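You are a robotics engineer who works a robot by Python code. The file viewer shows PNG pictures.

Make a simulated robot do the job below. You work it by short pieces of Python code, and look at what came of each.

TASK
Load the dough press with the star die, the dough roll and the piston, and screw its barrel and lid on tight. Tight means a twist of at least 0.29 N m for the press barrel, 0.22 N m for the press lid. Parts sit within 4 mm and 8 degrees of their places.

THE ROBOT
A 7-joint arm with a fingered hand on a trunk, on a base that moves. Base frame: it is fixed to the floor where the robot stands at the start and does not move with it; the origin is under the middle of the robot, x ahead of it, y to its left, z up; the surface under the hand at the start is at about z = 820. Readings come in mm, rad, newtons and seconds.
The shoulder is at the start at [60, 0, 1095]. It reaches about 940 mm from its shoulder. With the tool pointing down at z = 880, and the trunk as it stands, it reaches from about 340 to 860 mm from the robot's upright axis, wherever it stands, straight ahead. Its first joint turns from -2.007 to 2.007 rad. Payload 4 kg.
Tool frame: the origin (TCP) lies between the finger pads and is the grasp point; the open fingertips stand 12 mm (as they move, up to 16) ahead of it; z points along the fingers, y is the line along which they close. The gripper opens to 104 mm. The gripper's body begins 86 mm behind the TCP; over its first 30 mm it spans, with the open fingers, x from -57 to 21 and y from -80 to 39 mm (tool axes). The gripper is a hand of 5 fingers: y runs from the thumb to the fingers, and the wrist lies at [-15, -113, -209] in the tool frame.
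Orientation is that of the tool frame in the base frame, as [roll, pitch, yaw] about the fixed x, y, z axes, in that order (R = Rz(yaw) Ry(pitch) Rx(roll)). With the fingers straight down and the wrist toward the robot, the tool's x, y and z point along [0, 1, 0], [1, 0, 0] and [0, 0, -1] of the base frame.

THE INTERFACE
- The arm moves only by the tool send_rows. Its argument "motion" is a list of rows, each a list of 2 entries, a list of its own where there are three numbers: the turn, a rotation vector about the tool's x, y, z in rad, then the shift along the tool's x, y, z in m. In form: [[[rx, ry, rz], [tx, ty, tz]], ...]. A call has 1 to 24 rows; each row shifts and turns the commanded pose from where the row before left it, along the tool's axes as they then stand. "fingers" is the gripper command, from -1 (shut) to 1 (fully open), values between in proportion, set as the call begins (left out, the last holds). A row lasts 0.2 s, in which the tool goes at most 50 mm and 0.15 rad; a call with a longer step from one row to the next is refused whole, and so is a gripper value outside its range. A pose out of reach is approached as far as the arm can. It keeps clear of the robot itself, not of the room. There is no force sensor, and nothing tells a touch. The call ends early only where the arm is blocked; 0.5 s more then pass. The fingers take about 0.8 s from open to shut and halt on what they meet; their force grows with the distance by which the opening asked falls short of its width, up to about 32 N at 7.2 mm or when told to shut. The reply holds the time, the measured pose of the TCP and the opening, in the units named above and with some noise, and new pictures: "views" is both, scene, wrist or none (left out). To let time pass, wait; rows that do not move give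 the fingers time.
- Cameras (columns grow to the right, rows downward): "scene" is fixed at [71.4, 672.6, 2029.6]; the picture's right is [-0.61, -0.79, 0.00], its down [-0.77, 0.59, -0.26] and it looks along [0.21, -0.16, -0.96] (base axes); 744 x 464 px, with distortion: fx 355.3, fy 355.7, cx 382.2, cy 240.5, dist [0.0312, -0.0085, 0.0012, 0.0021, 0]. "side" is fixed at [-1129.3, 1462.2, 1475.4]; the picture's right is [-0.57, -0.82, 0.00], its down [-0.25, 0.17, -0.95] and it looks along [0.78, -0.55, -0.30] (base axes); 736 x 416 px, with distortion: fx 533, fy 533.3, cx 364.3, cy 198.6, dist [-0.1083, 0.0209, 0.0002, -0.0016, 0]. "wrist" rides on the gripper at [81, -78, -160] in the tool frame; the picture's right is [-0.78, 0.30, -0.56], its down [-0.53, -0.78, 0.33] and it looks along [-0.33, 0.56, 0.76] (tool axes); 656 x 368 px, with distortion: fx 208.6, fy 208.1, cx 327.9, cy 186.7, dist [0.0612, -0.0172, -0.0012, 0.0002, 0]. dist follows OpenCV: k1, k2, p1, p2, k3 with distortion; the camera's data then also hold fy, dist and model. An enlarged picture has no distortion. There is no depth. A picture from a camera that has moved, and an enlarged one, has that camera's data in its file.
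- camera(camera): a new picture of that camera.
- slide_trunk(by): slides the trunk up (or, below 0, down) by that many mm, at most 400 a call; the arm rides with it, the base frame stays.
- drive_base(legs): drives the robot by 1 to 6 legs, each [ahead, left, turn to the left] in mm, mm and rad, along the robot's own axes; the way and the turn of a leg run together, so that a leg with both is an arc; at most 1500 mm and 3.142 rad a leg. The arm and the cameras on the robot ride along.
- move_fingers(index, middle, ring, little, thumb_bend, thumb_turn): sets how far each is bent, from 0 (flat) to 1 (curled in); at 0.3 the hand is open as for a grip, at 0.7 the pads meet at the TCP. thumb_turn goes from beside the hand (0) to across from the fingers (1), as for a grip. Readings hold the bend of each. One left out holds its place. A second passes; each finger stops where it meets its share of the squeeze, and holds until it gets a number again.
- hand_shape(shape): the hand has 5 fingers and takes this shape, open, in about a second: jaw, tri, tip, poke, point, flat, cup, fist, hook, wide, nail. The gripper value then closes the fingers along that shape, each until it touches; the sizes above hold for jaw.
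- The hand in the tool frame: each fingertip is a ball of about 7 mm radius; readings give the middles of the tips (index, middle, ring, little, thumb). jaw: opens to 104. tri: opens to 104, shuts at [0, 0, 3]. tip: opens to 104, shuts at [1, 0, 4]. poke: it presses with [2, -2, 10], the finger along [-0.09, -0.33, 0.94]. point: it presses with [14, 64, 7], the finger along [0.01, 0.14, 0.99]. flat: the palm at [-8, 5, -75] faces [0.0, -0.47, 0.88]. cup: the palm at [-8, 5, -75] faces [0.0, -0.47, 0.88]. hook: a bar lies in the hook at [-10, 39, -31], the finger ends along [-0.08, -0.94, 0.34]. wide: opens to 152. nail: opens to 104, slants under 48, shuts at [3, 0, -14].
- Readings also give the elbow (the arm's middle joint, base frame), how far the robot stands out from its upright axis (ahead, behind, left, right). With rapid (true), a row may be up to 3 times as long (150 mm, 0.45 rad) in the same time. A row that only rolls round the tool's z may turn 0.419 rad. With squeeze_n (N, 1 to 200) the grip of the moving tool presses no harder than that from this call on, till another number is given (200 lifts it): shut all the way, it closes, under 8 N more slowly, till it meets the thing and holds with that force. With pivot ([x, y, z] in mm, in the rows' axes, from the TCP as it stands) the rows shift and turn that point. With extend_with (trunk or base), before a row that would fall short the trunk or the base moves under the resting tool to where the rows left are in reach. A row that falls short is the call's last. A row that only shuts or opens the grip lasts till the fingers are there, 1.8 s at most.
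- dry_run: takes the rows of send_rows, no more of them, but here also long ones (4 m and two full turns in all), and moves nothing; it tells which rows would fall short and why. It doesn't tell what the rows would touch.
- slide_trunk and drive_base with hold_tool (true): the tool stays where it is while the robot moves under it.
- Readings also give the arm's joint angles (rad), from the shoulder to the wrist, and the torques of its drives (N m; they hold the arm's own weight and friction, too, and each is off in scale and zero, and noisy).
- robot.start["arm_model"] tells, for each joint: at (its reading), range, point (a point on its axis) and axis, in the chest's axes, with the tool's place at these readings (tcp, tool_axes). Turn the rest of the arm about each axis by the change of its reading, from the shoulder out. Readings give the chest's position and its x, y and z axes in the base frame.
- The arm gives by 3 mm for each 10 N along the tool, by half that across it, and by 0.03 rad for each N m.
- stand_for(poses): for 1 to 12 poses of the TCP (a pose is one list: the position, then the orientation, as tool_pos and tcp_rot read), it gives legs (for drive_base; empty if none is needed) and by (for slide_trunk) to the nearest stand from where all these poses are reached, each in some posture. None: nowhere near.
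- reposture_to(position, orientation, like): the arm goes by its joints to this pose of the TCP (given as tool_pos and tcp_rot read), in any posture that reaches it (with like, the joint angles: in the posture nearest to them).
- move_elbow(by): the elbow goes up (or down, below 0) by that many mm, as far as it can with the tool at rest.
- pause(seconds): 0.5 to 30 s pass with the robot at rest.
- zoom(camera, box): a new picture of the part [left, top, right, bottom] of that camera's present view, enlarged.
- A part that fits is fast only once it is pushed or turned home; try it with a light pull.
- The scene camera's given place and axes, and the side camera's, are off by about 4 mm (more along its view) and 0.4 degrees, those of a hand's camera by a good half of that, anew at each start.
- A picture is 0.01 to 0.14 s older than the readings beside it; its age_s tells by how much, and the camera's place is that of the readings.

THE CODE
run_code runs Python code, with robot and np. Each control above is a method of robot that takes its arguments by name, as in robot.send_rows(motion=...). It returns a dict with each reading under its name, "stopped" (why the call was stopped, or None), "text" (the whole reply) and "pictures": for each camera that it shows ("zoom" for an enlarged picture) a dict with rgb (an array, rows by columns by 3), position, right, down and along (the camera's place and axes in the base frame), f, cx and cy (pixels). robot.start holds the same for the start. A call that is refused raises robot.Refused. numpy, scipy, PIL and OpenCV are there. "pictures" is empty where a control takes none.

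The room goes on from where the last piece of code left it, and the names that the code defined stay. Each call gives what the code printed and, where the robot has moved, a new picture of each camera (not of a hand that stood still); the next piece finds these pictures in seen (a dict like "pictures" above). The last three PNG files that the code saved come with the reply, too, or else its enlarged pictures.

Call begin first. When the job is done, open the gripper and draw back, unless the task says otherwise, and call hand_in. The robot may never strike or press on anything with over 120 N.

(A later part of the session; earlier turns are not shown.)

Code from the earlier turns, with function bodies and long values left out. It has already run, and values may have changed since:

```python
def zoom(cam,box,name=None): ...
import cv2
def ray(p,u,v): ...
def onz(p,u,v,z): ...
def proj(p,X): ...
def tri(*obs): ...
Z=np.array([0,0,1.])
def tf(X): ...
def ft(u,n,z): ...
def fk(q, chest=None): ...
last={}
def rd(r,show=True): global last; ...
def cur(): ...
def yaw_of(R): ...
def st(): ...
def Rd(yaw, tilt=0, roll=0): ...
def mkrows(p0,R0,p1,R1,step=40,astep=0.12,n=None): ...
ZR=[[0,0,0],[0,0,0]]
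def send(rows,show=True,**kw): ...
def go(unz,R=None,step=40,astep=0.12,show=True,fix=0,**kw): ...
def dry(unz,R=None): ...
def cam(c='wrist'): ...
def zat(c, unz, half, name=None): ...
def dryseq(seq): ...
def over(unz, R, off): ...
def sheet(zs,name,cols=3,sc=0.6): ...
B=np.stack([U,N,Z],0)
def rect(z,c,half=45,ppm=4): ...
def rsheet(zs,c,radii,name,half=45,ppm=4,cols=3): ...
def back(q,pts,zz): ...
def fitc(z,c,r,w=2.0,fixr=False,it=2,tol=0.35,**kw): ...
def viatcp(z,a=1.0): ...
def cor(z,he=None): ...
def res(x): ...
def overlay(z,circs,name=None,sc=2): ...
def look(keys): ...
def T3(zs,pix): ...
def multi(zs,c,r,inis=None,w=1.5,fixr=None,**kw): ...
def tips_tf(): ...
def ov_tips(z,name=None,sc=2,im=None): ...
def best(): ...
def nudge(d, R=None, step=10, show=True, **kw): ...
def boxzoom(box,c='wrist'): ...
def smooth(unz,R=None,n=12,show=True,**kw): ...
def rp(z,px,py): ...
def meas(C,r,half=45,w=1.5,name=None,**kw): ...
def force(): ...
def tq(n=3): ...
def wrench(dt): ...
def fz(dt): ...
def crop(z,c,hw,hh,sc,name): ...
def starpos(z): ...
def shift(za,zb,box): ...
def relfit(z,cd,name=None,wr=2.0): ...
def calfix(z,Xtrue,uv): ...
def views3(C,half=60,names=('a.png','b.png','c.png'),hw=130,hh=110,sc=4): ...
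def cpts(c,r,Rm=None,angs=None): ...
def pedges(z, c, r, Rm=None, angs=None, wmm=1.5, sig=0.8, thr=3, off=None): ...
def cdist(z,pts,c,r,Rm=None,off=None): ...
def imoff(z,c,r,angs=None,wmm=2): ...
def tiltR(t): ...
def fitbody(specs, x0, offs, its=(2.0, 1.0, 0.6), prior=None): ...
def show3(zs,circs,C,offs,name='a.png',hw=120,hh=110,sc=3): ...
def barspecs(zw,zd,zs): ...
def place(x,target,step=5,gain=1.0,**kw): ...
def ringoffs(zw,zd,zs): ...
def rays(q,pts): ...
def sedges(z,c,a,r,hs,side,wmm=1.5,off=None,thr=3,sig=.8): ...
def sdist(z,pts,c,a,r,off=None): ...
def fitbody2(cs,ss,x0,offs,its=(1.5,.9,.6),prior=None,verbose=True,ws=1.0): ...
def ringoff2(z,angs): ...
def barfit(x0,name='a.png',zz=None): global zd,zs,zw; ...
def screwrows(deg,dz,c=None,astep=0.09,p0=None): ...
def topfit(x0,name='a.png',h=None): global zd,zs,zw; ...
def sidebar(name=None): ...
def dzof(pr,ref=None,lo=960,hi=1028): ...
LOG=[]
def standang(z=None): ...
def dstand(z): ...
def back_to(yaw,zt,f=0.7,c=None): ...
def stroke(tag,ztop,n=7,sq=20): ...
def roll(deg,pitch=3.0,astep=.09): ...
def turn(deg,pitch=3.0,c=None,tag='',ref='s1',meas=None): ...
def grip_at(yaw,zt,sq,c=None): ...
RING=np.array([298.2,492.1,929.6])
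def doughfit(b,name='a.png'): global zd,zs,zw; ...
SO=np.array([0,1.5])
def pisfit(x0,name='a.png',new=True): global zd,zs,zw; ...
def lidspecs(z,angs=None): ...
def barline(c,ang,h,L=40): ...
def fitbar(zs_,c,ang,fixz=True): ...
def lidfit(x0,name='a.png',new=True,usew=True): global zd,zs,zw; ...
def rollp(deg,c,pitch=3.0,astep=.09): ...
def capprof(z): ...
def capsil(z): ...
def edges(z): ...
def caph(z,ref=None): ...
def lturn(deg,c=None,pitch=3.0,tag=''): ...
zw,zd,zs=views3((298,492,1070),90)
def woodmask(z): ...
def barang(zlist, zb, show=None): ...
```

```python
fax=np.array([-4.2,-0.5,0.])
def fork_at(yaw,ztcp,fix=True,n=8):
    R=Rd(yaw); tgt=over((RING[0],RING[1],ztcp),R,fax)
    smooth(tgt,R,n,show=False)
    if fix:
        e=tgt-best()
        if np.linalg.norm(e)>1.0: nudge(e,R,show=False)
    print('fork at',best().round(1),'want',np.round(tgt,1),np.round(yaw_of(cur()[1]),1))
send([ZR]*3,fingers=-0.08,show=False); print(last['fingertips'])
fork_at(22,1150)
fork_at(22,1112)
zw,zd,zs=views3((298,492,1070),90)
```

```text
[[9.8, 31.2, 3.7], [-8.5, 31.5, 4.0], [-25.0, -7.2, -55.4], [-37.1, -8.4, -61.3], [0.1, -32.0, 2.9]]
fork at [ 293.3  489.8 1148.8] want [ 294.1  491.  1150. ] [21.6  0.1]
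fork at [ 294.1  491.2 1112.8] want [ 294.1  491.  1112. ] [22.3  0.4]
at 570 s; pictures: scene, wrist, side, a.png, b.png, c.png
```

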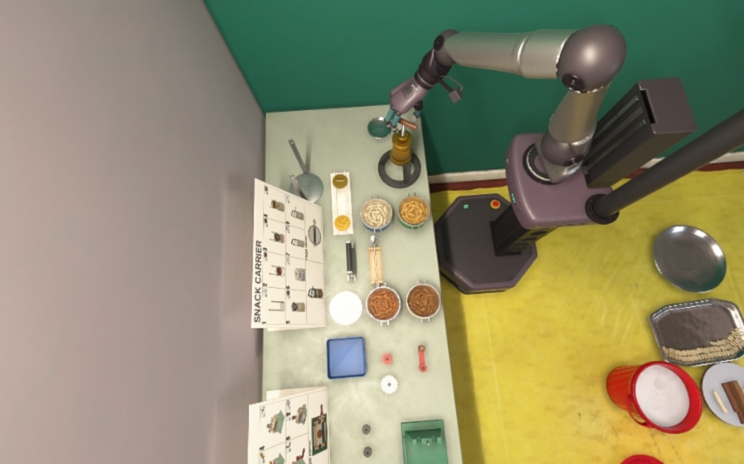

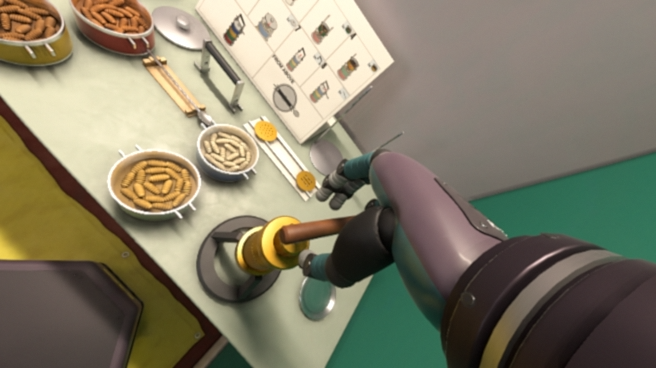

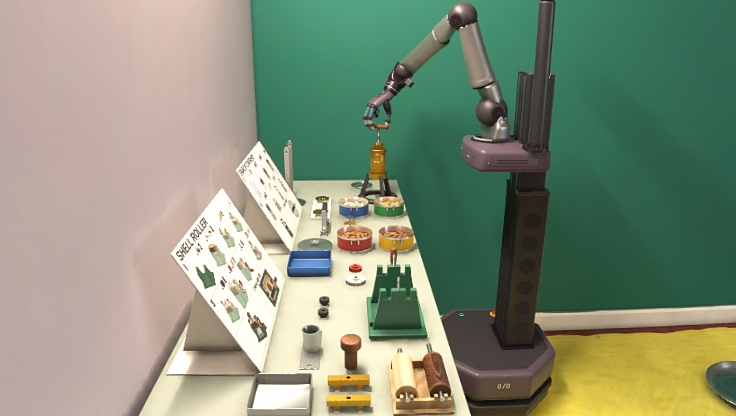

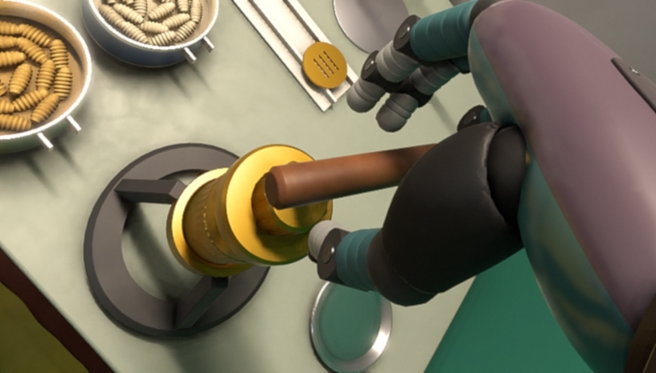

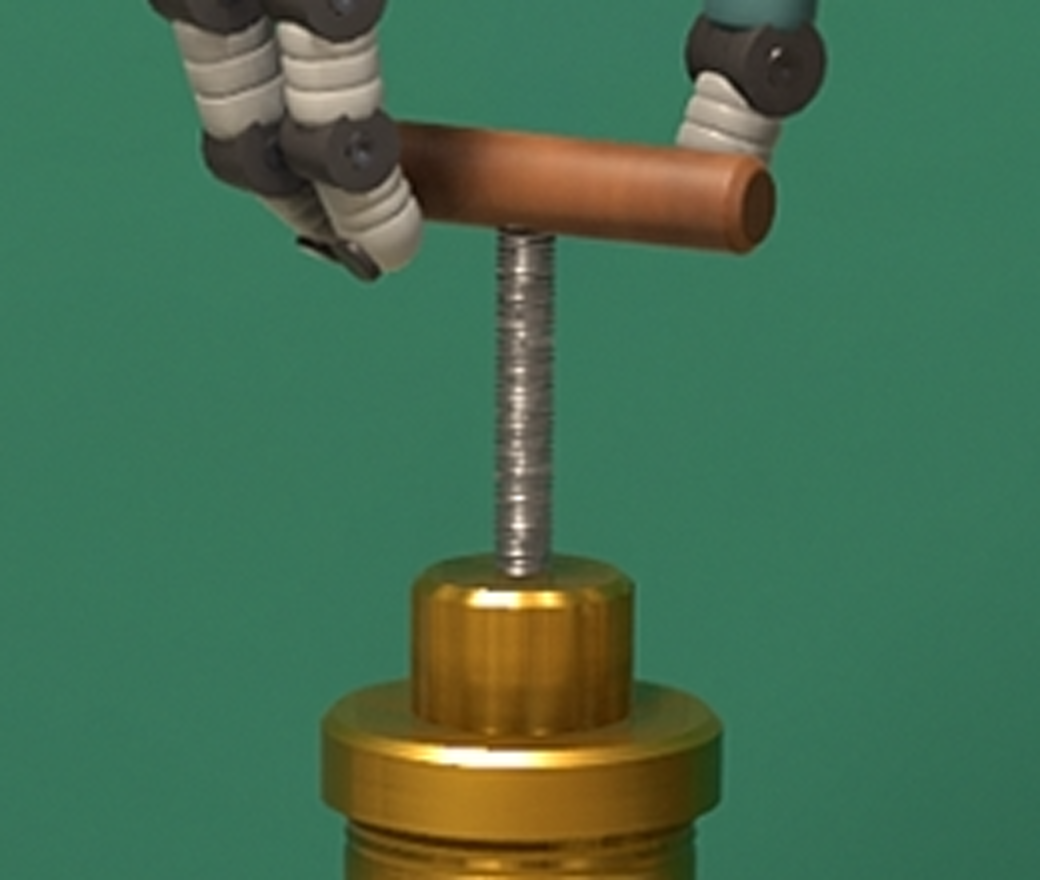

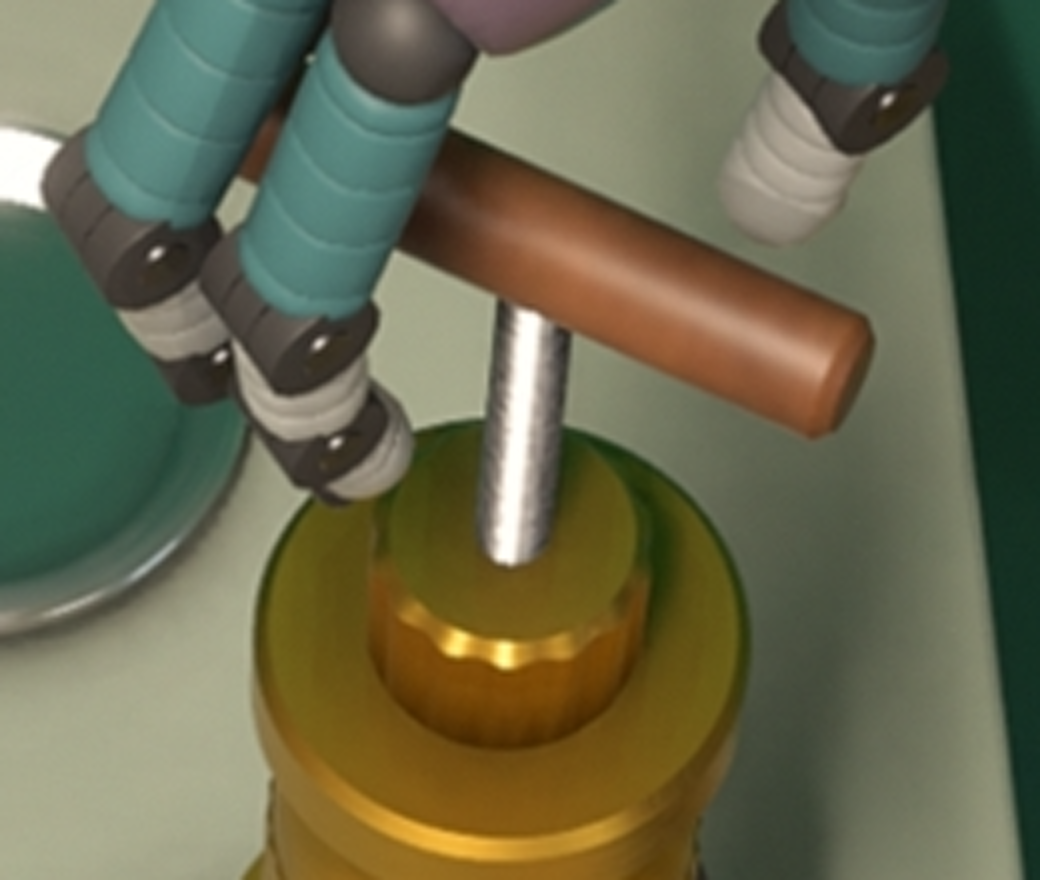

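```python
def tips(): return np.array(last['fingertips'])[[1,4]]
tp0=tips()
def fturn(deg,tag='',pitch=3.0,astep=.09):
    r=send(rollp(deg,fax,pitch,astep),show=False); T=tq(1); tp=tips(); z=zat('side',(301,494,975),20); y=yaw_of(cur()[1])
    h=caph(z); s=dstand(z); p,R=cur(); ax=tf(p+R@fax)
    print('yaw %.1f tilt %.1f'%y,'axis',ax.round(1),'cap',h,'stand',s,'dtips',(tp-tp0).round(1).tolist(),'T567',T[4:],r['stopped'] or '')
    LOG.append((tag,y[0],T,np.array(last['joint angles'])))
    return z,h,s
for d in (-12,-10,-10,-10):
    z,h,s=fturn(d,'F1')
    if abs(s[0])>1.5: break
zw,zd,zs=views3((298,492,1070),90); print(barang([zw,zd,zs],1014.5+h[0]+100.7))
```

```text
yaw 10.5 tilt 0.5 axis [ 297.2  492.8 1113.8] cap (-1.4, 0.998) stand (0.0, 1.0) dtips [[0.0, 0.0, 0.0], [0.0, 0.0, 0.0]] T567 [ 0.61  0.04 -0.02] 
yaw 0.2 tilt 0.5 axis [ 297.7  491.7 1112.3] cap (-1.3, 0.999) stand (0.0, 0.99) dtips [[-0.2, -0.5, 0.4], [-0.9, -0.3, 0.6]] T567 [ 0.62 -0.1   0.  ] 
yaw -9.8 tilt 0.2 axis [ 297.7  491.5 1112.6] cap (-1.35, 0.997) stand (0.0, 0.99) dtips [[-0.2, -0.5, 0.4], [-0.4, -0.3, 1.5]] T567 [ 0.63 -0.24  0.01] 
yaw -19.7 tilt 0.4 axis [ 298.6  492.1 1113.3] cap (-1.4, 0.998) stand (0.0, 0.99) dtips [[-0.3, -0.8, 0.0], [-0.7, -0.2, -0.1]] T567 [ 0.54 -0.52  0.05] 
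(36.0, [('wrist', 36.0, 0.88), ('side', 36.0, 0.87), ('scene', 36.5, 0.91)])
at 576 s; pictures: scene, wrist, side, a.png, b.png, c.png
```

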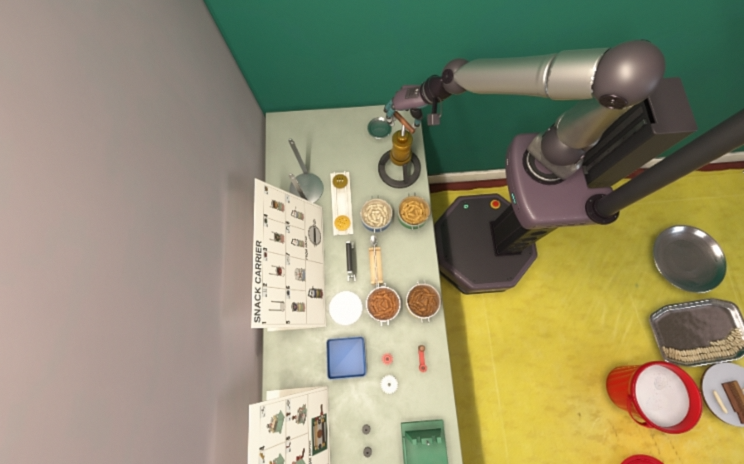

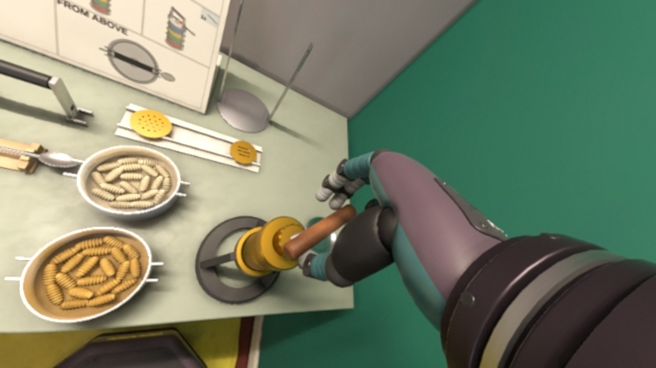

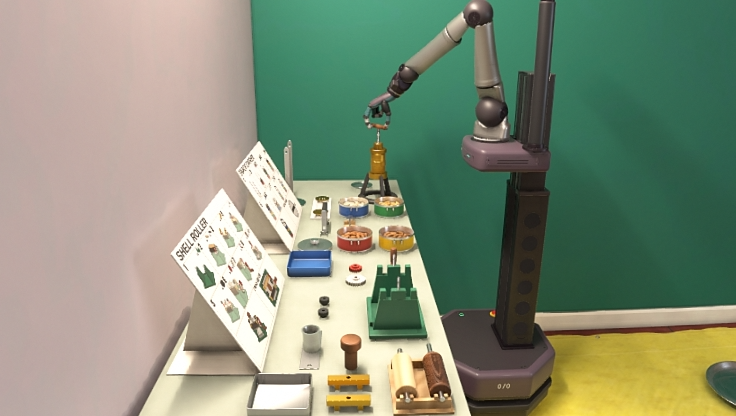

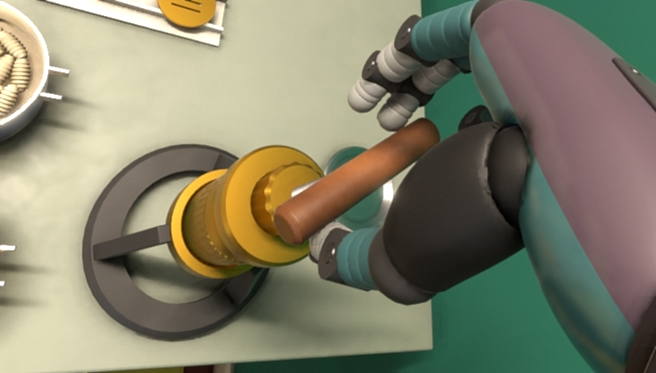

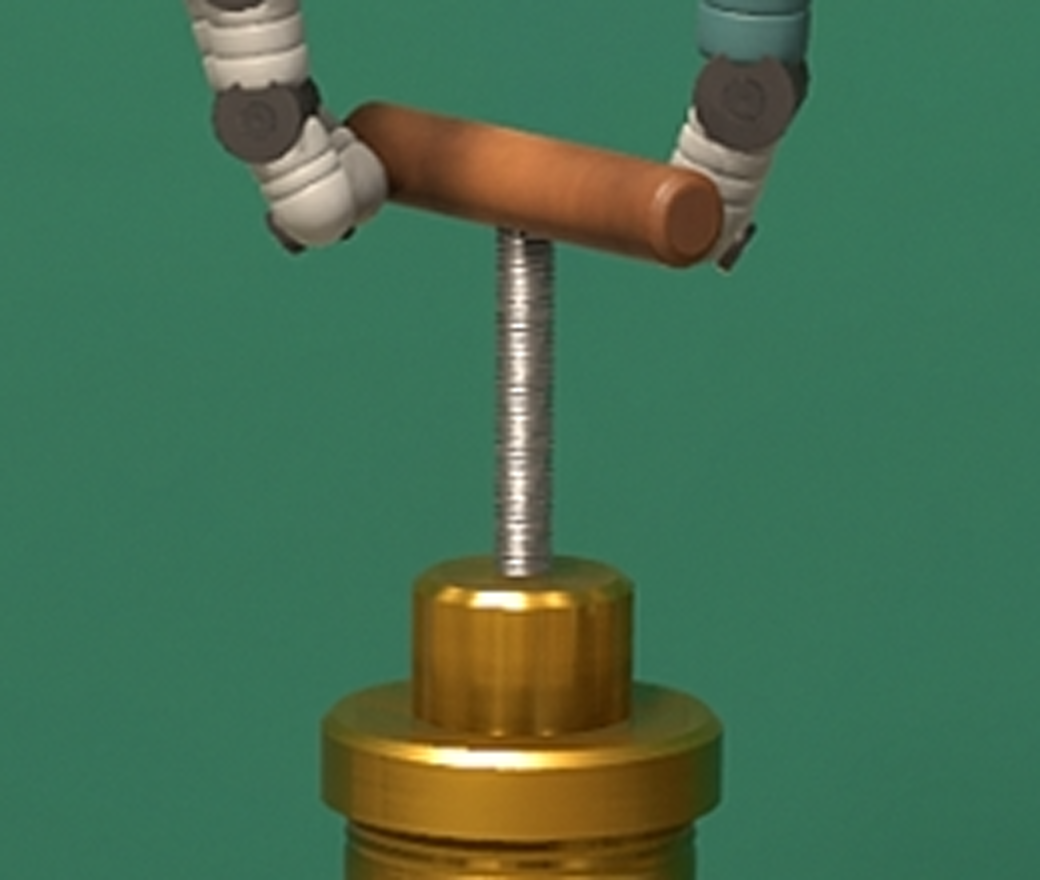

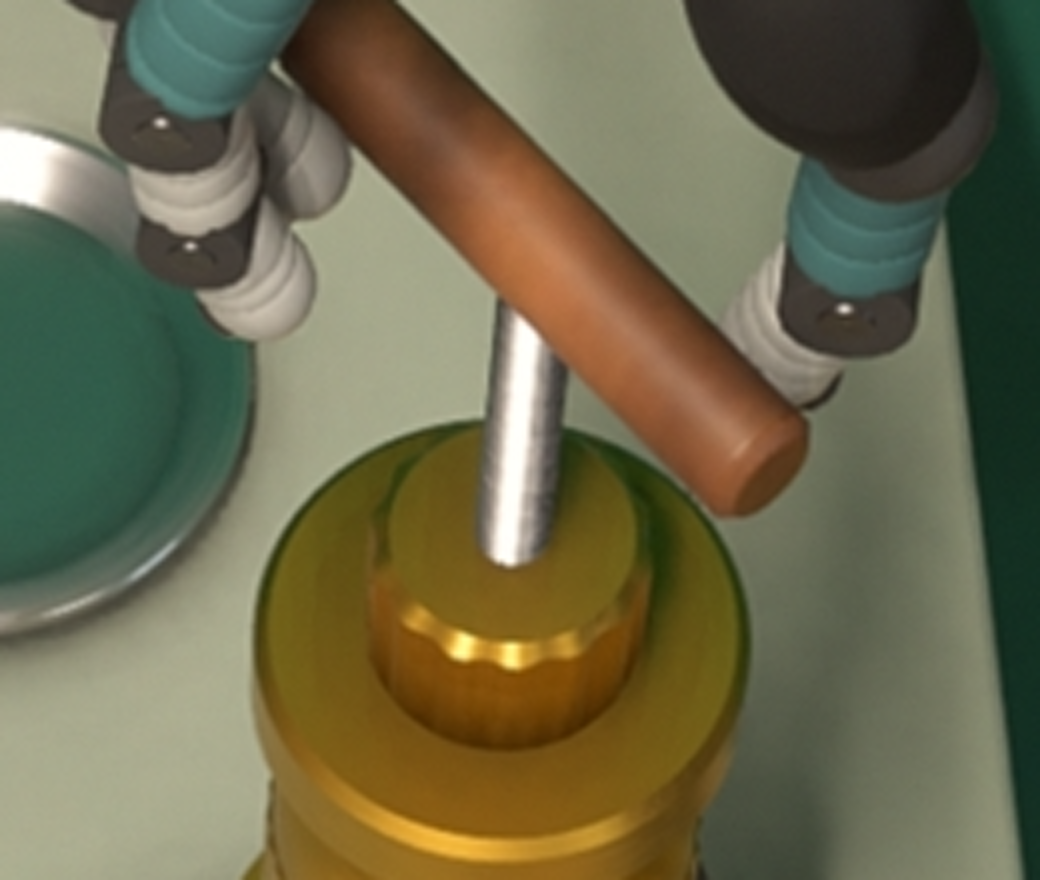

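```python
for d in (-23,)*5:
    z,h,s=fturn(d,'F1')
    if abs(s[0])>1.5: break
zw,zd,zs=views3((298,492,1070),90); print(barang([zw,zd],1014.5+h[0]+100.7))
```

```text
yaw -42.7 tilt 0.1 axis [ 299.1  493.5 1113.5] cap (-1.6, 0.998) stand (0.0, 1.0) dtips [[-0.3, -0.8, 0.0], [-0.7, -0.2, -0.1]] T567 [ 0.36 -1.04  0.06] 
yaw -65.6 tilt 0.3 axis [ 297.2  492.6 1114. ] cap (-1.95, 0.996) stand (0.0, 1.0) dtips [[-0.3, -0.8, 0.0], [-0.4, 0.6, 0.7]] T567 [ 0.05 -0.97  0.01] 
yaw -88.7 tilt 0.3 axis [ 297.2  491.9 1113.8] cap (-2.2, 0.997) stand (0.0, 0.99) dtips [[-0.5, -0.3, 0.1], [-0.3, -0.3, 0.5]] T567 [-0.34 -0.83  0.02] 
yaw -111.9 tilt 0.2 axis [ 297.8  491.9 1113.9] cap (-2.4, 0.997) stand (0.0, 0.99) dtips [[-0.5, -0.3, 0.1], [-0.3, -0.3, 0.5]] T567 [-0.69 -0.42 -0.01] 
yaw -134.8 tilt 0.3 axis [ 297.8  492.  1113.8] cap (-2.75, 0.994) stand (0.0, 1.0) dtips [[-0.5, -0.3, 0.1], [-0.3, -0.3, 0.5]] T567 [-0.77 -0.13  0.02] 
(-81.5, [('wrist', -80.5, 0.33), ('side', -83.0, 0.7)])
at 587 s; pictures: scene, wrist, side, a.png, b.png, c.png
```

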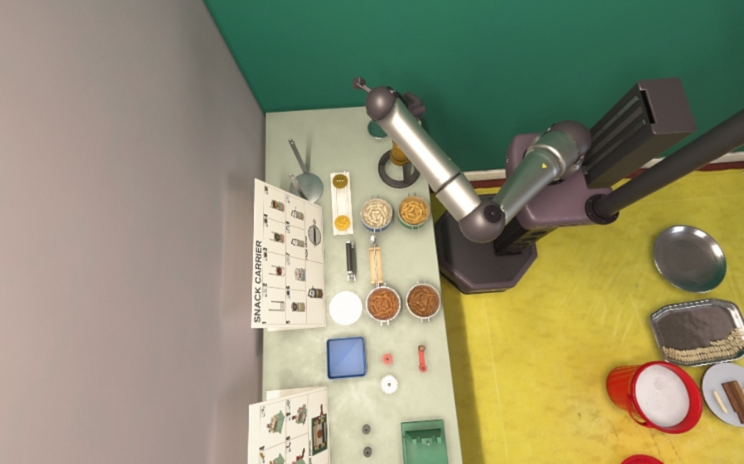

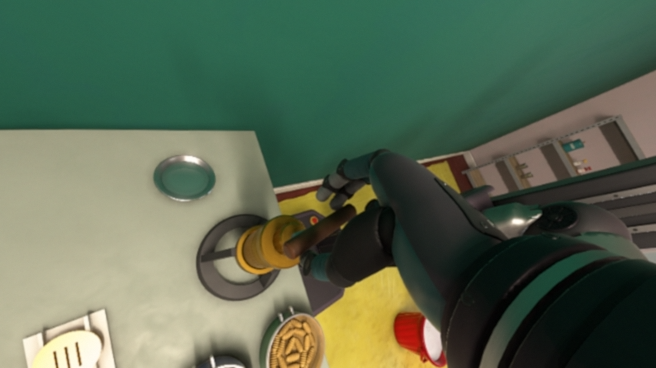

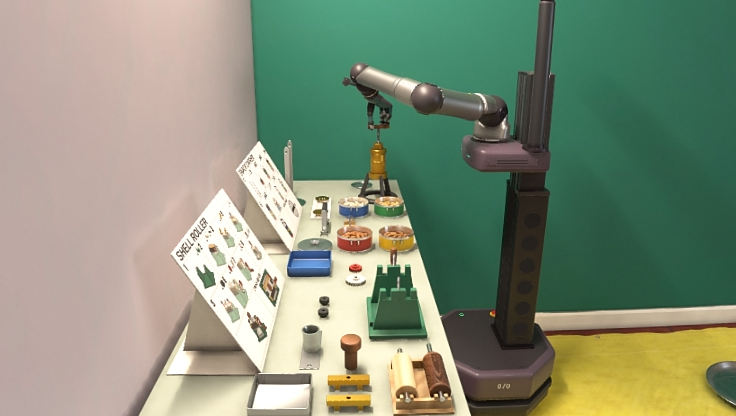

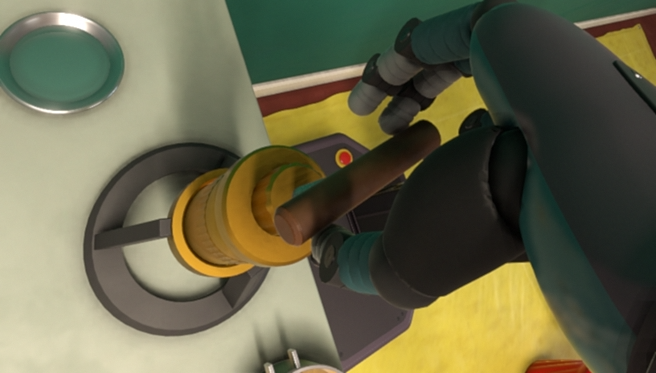

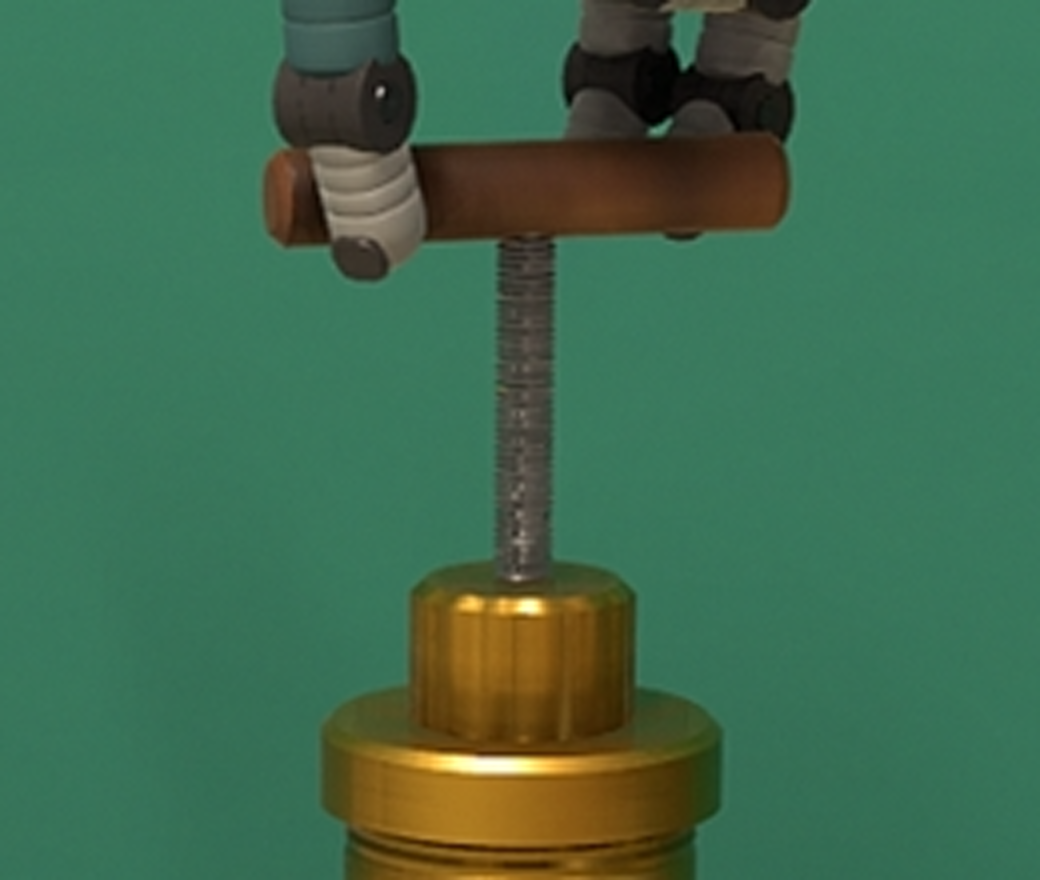

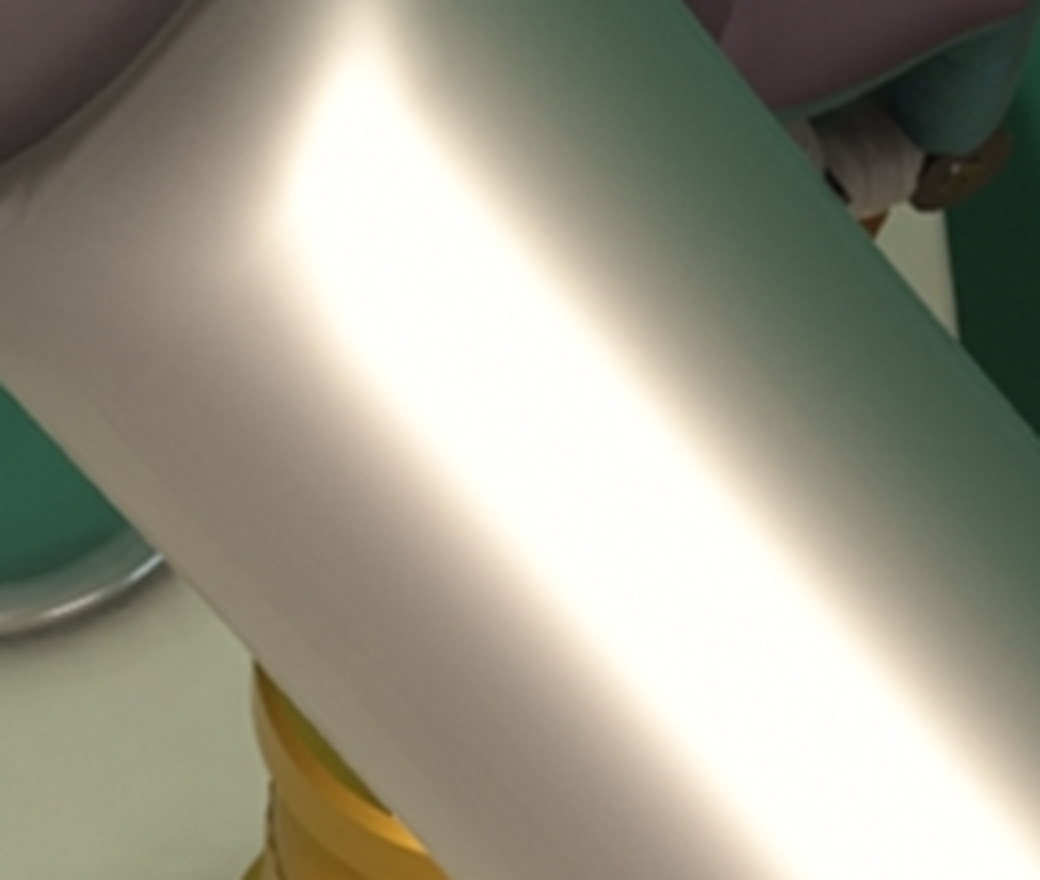

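```python
def reset_fork(yaw_to,hcap):
    zb=1014.5+hcap+100.7
    send(rollp(14,fax,0),show=False)
    nudge((0,0,zb+36-best()[2]),step=12,show=False)
    y=yaw_of(cur()[1])[0]
    send(screwrows(yaw_to-y,0,astep=.12),show=False)
    fork_at(yaw_to,zb+36,fix=False,n=3)
    zd=zat('side',(298,492,1070),20); zw=zat('wrist',(298,492,1070),90); b,res=barang([zw,zd],zb); 
    yc=(b-55.7+135)%180-135
    if yc<yaw_to-150: yc+=180
    print('bar',b,res,'contact expected at hand yaw',round(yc,1))
    assert 7<yaw_to-yc<60
    fork_at(yaw_to,zb-3.5)
    return yc
def fstroke(tag,y_end=-135,step=12,t7=.13):
    global tp0
    while True:
        y=yaw_of(cur()[1])[0]
        if y<y_end+3: return z_h[0],'end'
        z,h,s=fturn(-min(step,y-y_end),tag); z_h[0]=h[0]
        if abs(s[0])>1.0 and s[1]>.8: return h[0],'stand'
        if LOG[-1][2][6]>t7 or np.abs(tips()-tp0).max()>2.2: return h[0],'load'
z_h=[-2.7]
yc=reset_fork(60,-2.7); tp0=np.array([[-8.8,31.0,4.1],[-0.3,-32.1,3.3]])
print(fstroke('F2'))
zw,zd,zs=views3((298,492,1070),90,names=('a.png','b.png',None))
```

```text
fork at [ 295.1  488.1 1149. ] want [ 295.7  488.7 1148.5] [59.9  0.3]
bar -82.5 [('wrist', -82.5, 0.75), ('side', -84.0, 0.92)] contact expected at hand yaw 41.8
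fork at [ 295.8  489.7 1109.4] want [ 295.7  488.7 1109. ] [60.4  0.2]
yaw 48.1 tilt 0.6 axis [ 299.4  492.1 1107.3] cap (-2.65, 0.996) stand (0.0, 1.0) dtips [[-0.2, 0.2, 0.0], [0.1, -0.2, 0.1]] T567 [ 0.68  0.4  -0.02] 
yaw 36.2 tilt 0.2 axis [ 299.   492.2 1108.9] cap (-2.65, 0.998) stand (0.0, 1.0) dtips [[-0.6, -0.3, 0.0], [0.9, -0.5, 0.7]] T567 [ 0.71  0.25 -0.03] 
yaw 24.3 tilt 0.1 axis [ 297.8  493.5 1109.3] cap (-2.75, 0.998) stand (0.0, 1.0) dtips [[-0.1, 0.1, 0.0], [0.8, 0.3, -0.4]] T567 [0.65 0.26 0.05] 
yaw 12.4 tilt 0.3 axis [ 298.1  493.4 1109.7] cap (-2.75, 0.997) stand (0.0, 1.0) dtips [[-0.1, 0.1, 0.0], [0.8, 0.3, -0.4]] T567 [ 0.79 -0.01  0.  ] 
yaw 0.4 tilt 0.0 axis [ 299.1  492.3 1110.1] cap (-2.8, 0.999) stand (0.0, 0.99) dtips [[-0.1, 0.1, 0.0], [0.5, 0.3, 0.8]] T567 [ 0.71  0.   -0.01] 
yaw -11.7 tilt 0.3 axis [ 298.7  491.7 1110.1] cap (-2.85, 0.997) stand (0.0, 0.99) dtips [[-0.1, 0.1, 0.0], [0.8, 1.4, -1.4]] T567 [ 0.54 -0.21  0.02] 
yaw -23.6 tilt 0.3 axis [ 297.6  491.3 1108.9] cap (-2.9, 0.999) stand (0.0, 0.99) dtips [[0.2, -0.9, 0.6], [0.5, 0.5, 0.0]] T567 [ 0.5  -0.53  0.04] 
yaw -35.7 tilt 0.2 axis [ 298.4  492.4 1109.3] cap (-3.0, 0.997) stand (0.0, 1.0) dtips [[-0.5, 0.4, -0.3], [0.5, 0.5, 0.0]] T567 [ 0.46 -0.72  0.08] 
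yaw -47.6 tilt 0.2 axis [ 297.9  492.6 1109.9] cap (-3.15, 0.998) stand (0.0, 1.0) dtips [[-0.5, 0.4, -0.3], [0.5, 0.5, 0.0]] T567 [ 0.36 -0.93  0.07] 
yaw -59.7 tilt 0.4 axis [ 298.   491.6 1110.3] cap (-3.35, 0.995) stand (0.0, 1.0) dtips [[-0.5, 0.4, -0.3], [0.5, 0.5, 0.0]] T567 [ 0.28 -1.12  0.08] 
yaw -71.7 tilt 0.4 axis [ 298.4  492.9 1111. ] cap (-3.5, 0.996) stand (0.0, 1.0) dtips [[-0.5, 0.4, -0.3], [0.5, 0.5, 0.0]] T567 [ 0.09 -1.19  0.06] 
yaw -83.8 tilt 0.5 axis [ 297.2  492.5 1110. ] cap (-3.65, 0.995) stand (0.0, 1.0) dtips [[-0.5, 0.4, -0.3], [0.5, 0.5, 0.0]] T567 [-0.1  -1.07  0.04] 
yaw -95.6 tilt 0.4 axis [ 298.5  493.5 1110.1] cap (-3.8, 0.997) stand (0.0, 0.99) dtips [[-0.5, 0.4, -0.3], [0.5, 0.5, 0.0]] T567 [-0.34 -0.97  0.07] 
yaw -107.6 tilt 0.3 axis [ 298.1  493.3 1110.1] cap (-3.85, 0.996) stand (0.0, 0.99) dtips [[-0.5, 0.4, -0.3], [0.5, 0.5, 0.0]] T567 [-0.5  -0.79  0.04] 
yaw -119.7 tilt 0.2 axis [ 297.4  494.1 1109.9] cap (-4.0, 0.997) stand (0.0, 1.0) dtips [[-0.5, 0.4, -0.3], [0.5, 0.5, 0.0]] T567 [-0.66 -0.53  0.01] 
yaw -131.7 tilt 0.1 axis [ 298.   493.2 1110.5] cap (-4.3, 0.993) stand (0.0, 1.0) dtips [[-0.5, 0.4, -0.3], [0.5, 0.5, 0.0]] T567 [-0.88 -0.66  0.07] 
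yaw -135.1 tilt 0.2 axis [ 299.2  494.  1111.1] cap (-4.3, 0.993) stand (0.0, 1.0) dtips [[-0.5, 0.4, -0.3], [0.5, 0.5, 0.0]] T567 [-0.97 -0.59  0.09] 
(-4.3, 'end')
at 628 s; pictures: scene, wrist, side, a.png, b.png
```

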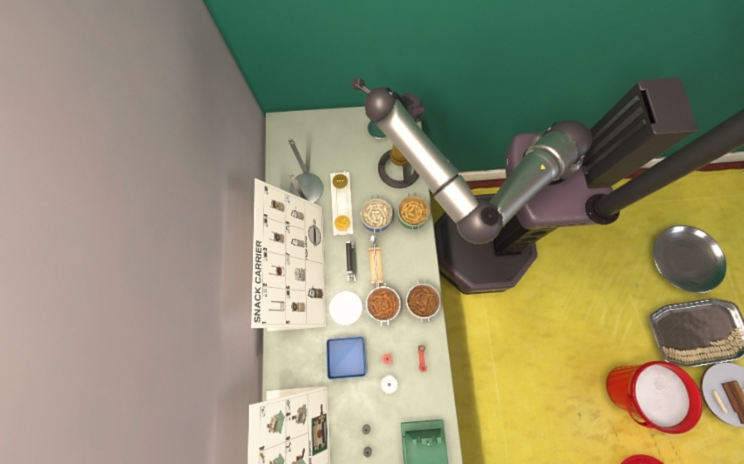

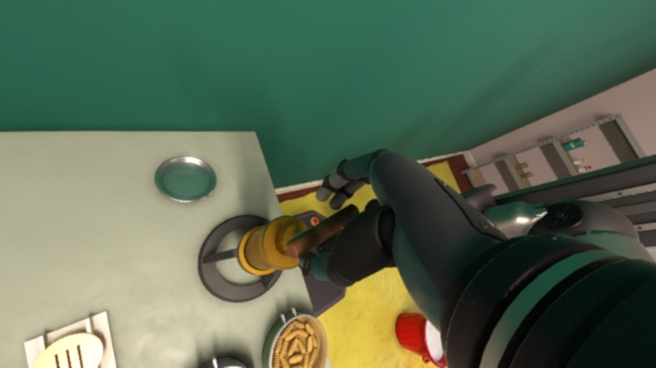

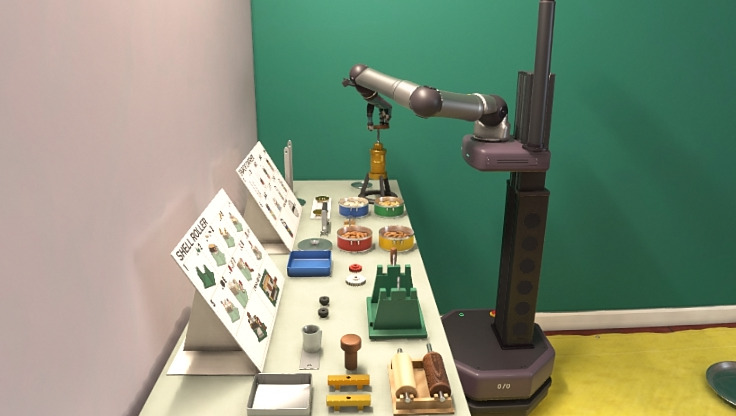

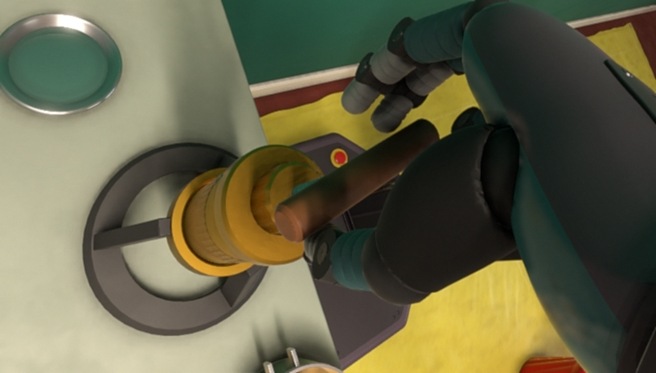

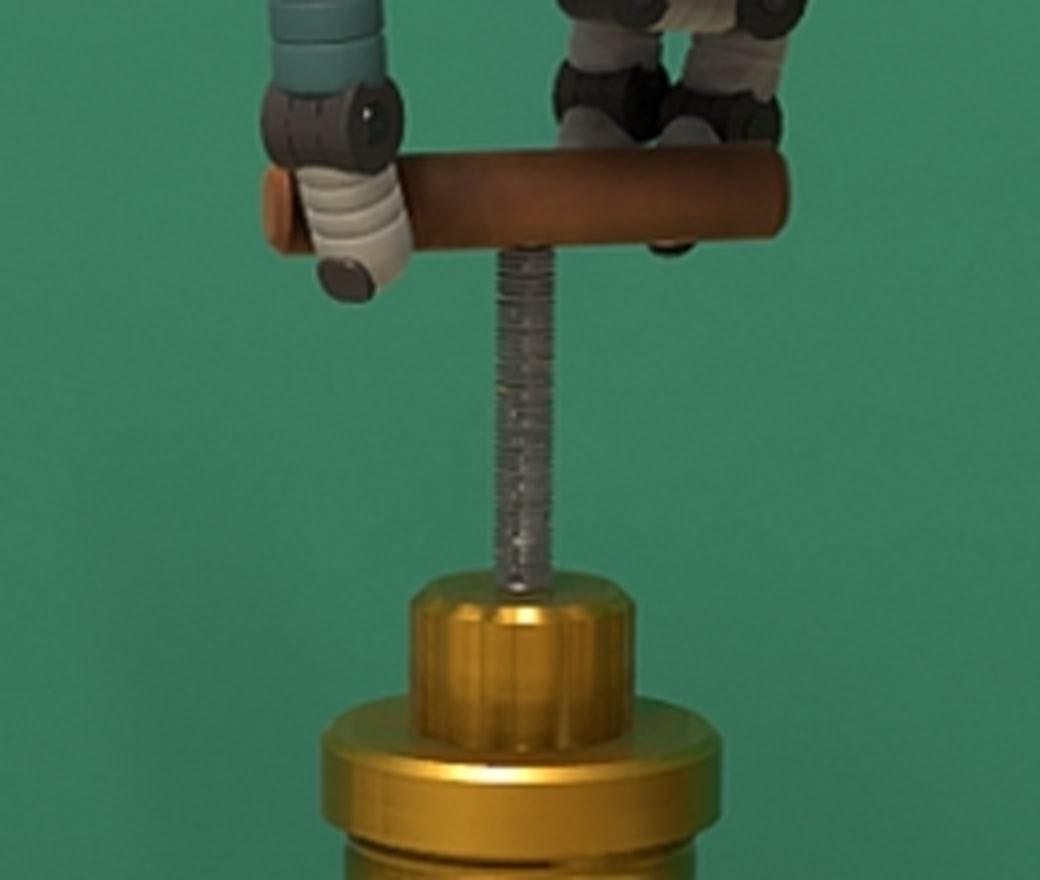

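```python
fax=np.array([-3.6,0.,0.])
yc=reset_fork(60,-4.2)
print(fstroke('F3'))
zw,zd,zs=views3((298,492,1070),90,names=('a.png','b.png',None))
```

```text
fork at [ 295.6  488.5 1146.5] want [ 296.4  489.  1147. ] [59.9  0.1]
bar -82.0 [('wrist', -82.0, 0.81), ('side', -81.0, 0.92)] contact expected at hand yaw 42.3
fork at [ 295.9  489.8 1108. ] want [ 296.4  489.  1107.5] [59.9  0. ]
yaw 48.1 tilt 0.2 axis [ 297.2  492.3 1108.5] cap (-4.2, 0.995) stand (0.0, 1.0) dtips [[-0.5, 0.4, -0.3], [0.7, 0.4, -0.8]] T567 [ 0.69  0.45 -0.01] 
yaw 36.1 tilt 0.1 axis [ 297.8  492.8 1108.2] cap (-4.15, 0.998) stand (0.0, 1.0) dtips [[0.2, 0.3, 0.6], [0.6, 0.0, -0.2]] T567 [0.76 0.43 0.01] 
yaw 24.3 tilt 0.4 axis [ 297.6  492.8 1108.6] cap (-4.25, 0.997) stand (0.0, 1.0) dtips [[0.4, 0.5, -0.3], [0.6, 0.0, -0.2]] T567 [0.88 0.26 0.02] 
yaw 12.0 tilt 0.3 axis [ 297.9  493.7 1107.2] cap (-4.25, 0.997) stand (0.0, 0.99) dtips [[-0.2, 0.4, 0.0], [0.6, 0.0, -0.2]] T567 [0.84 0.24 0.04] 
yaw 0.3 tilt 0.1 axis [ 298.5  494.  1107.7] cap (-4.3, 0.999) stand (0.0, 0.99) dtips [[0.6, -0.2, 0.0], [0.5, -0.3, -0.1]] T567 [0.68 0.12 0.1 ] 
yaw -11.9 tilt 0.6 axis [ 298.3  493.3 1107.3] cap (-4.3, 0.997) stand (0.0, 0.99) dtips [[0.6, -0.2, 0.0], [-0.6, 0.1, -0.2]] T567 [ 0.66 -0.07  0.06] 
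yaw -23.9 tilt 0.1 axis [ 298.3  493.3 1107.5] cap (-4.4, 0.999) stand (0.0, 0.99) dtips [[0.6, -0.2, 0.0], [-0.6, 0.1, -0.2]] T567 [ 0.49 -0.48  0.06] 
yaw -35.8 tilt 0.1 axis [ 298.2  494.6 1107.8] cap (-4.5, 0.997) stand (0.0, 0.99) dtips [[0.6, -0.2, 0.0], [-0.6, 0.1, -0.2]] T567 [ 0.47 -0.73  0.08] 
yaw -48.0 tilt 0.2 axis [ 297.9  493.4 1108.1] cap (-4.65, 0.997) stand (0.0, 1.0) dtips [[0.6, -0.2, 0.0], [1.1, 0.7, -0.2]] T567 [ 0.52 -1.12  0.04] 
yaw -59.9 tilt 0.3 axis [ 298.9  494.3 1107.8] cap (-4.85, 0.995) stand (0.0, 1.0) dtips [[0.6, -0.2, 0.0], [1.1, 0.7, -0.2]] T567 [ 0.27 -1.01  0.04] 
yaw -71.8 tilt 0.3 axis [ 297.4  494.4 1108.4] cap (-5.0, 0.996) stand (0.0, 1.0) dtips [[0.6, -0.2, 0.0], [1.1, 0.7, -0.2]] T567 [ 0.08 -1.15  0.04] 
yaw -84.1 tilt 0.5 axis [ 299.3  493.2 1107.5] cap (-5.15, 0.996) stand (0.0, 1.0) dtips [[0.6, -0.2, 0.0], [1.1, 0.7, -0.2]] T567 [-0.09 -1.06  0.05] 
yaw -96.1 tilt 0.4 axis [ 298.1  493.4 1108.2] cap (-5.35, 0.997) stand (0.0, 0.99) dtips [[0.6, -0.2, 0.0], [1.1, 0.7, -0.2]] T567 [-0.32 -1.    0.07] 
yaw -108.0 tilt 0.4 axis [ 299.6  495.5 1107.1] cap (-5.4, 0.996) stand (0.0, 0.99) dtips [[0.6, -0.2, 0.0], [1.1, 0.7, -0.2]] T567 [-0.73 -0.79  0.06] 
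yaw -119.7 tilt 0.1 axis [ 299.3  493.4 1107.6] cap (-5.55, 0.996) stand (0.0, 1.0) dtips [[0.6, -0.2, 0.0], [1.1, 0.7, -0.2]] T567 [-0.89 -0.71  0.05] 
yaw -132.0 tilt 0.3 axis [ 299.9  493.4 1107.1] cap (-5.8, 0.993) stand (0.0, 1.0) dtips [[0.6, -0.2, 0.0], [1.1, 0.7, -0.2]] T567 [-0.8  -0.63  0.04] 
yaw -134.6 tilt 0.4 axis [ 299.5  494.  1108.7] cap (-5.85, 0.992) stand (0.0, 1.0) dtips [[0.6, -0.2, 0.0], [1.1, 0.7, -0.2]] T567 [-0.86 -0.61  0.06] 
(-5.85, 'end')
at 670 s; pictures: scene, wrist, side, a.png, b.png
```

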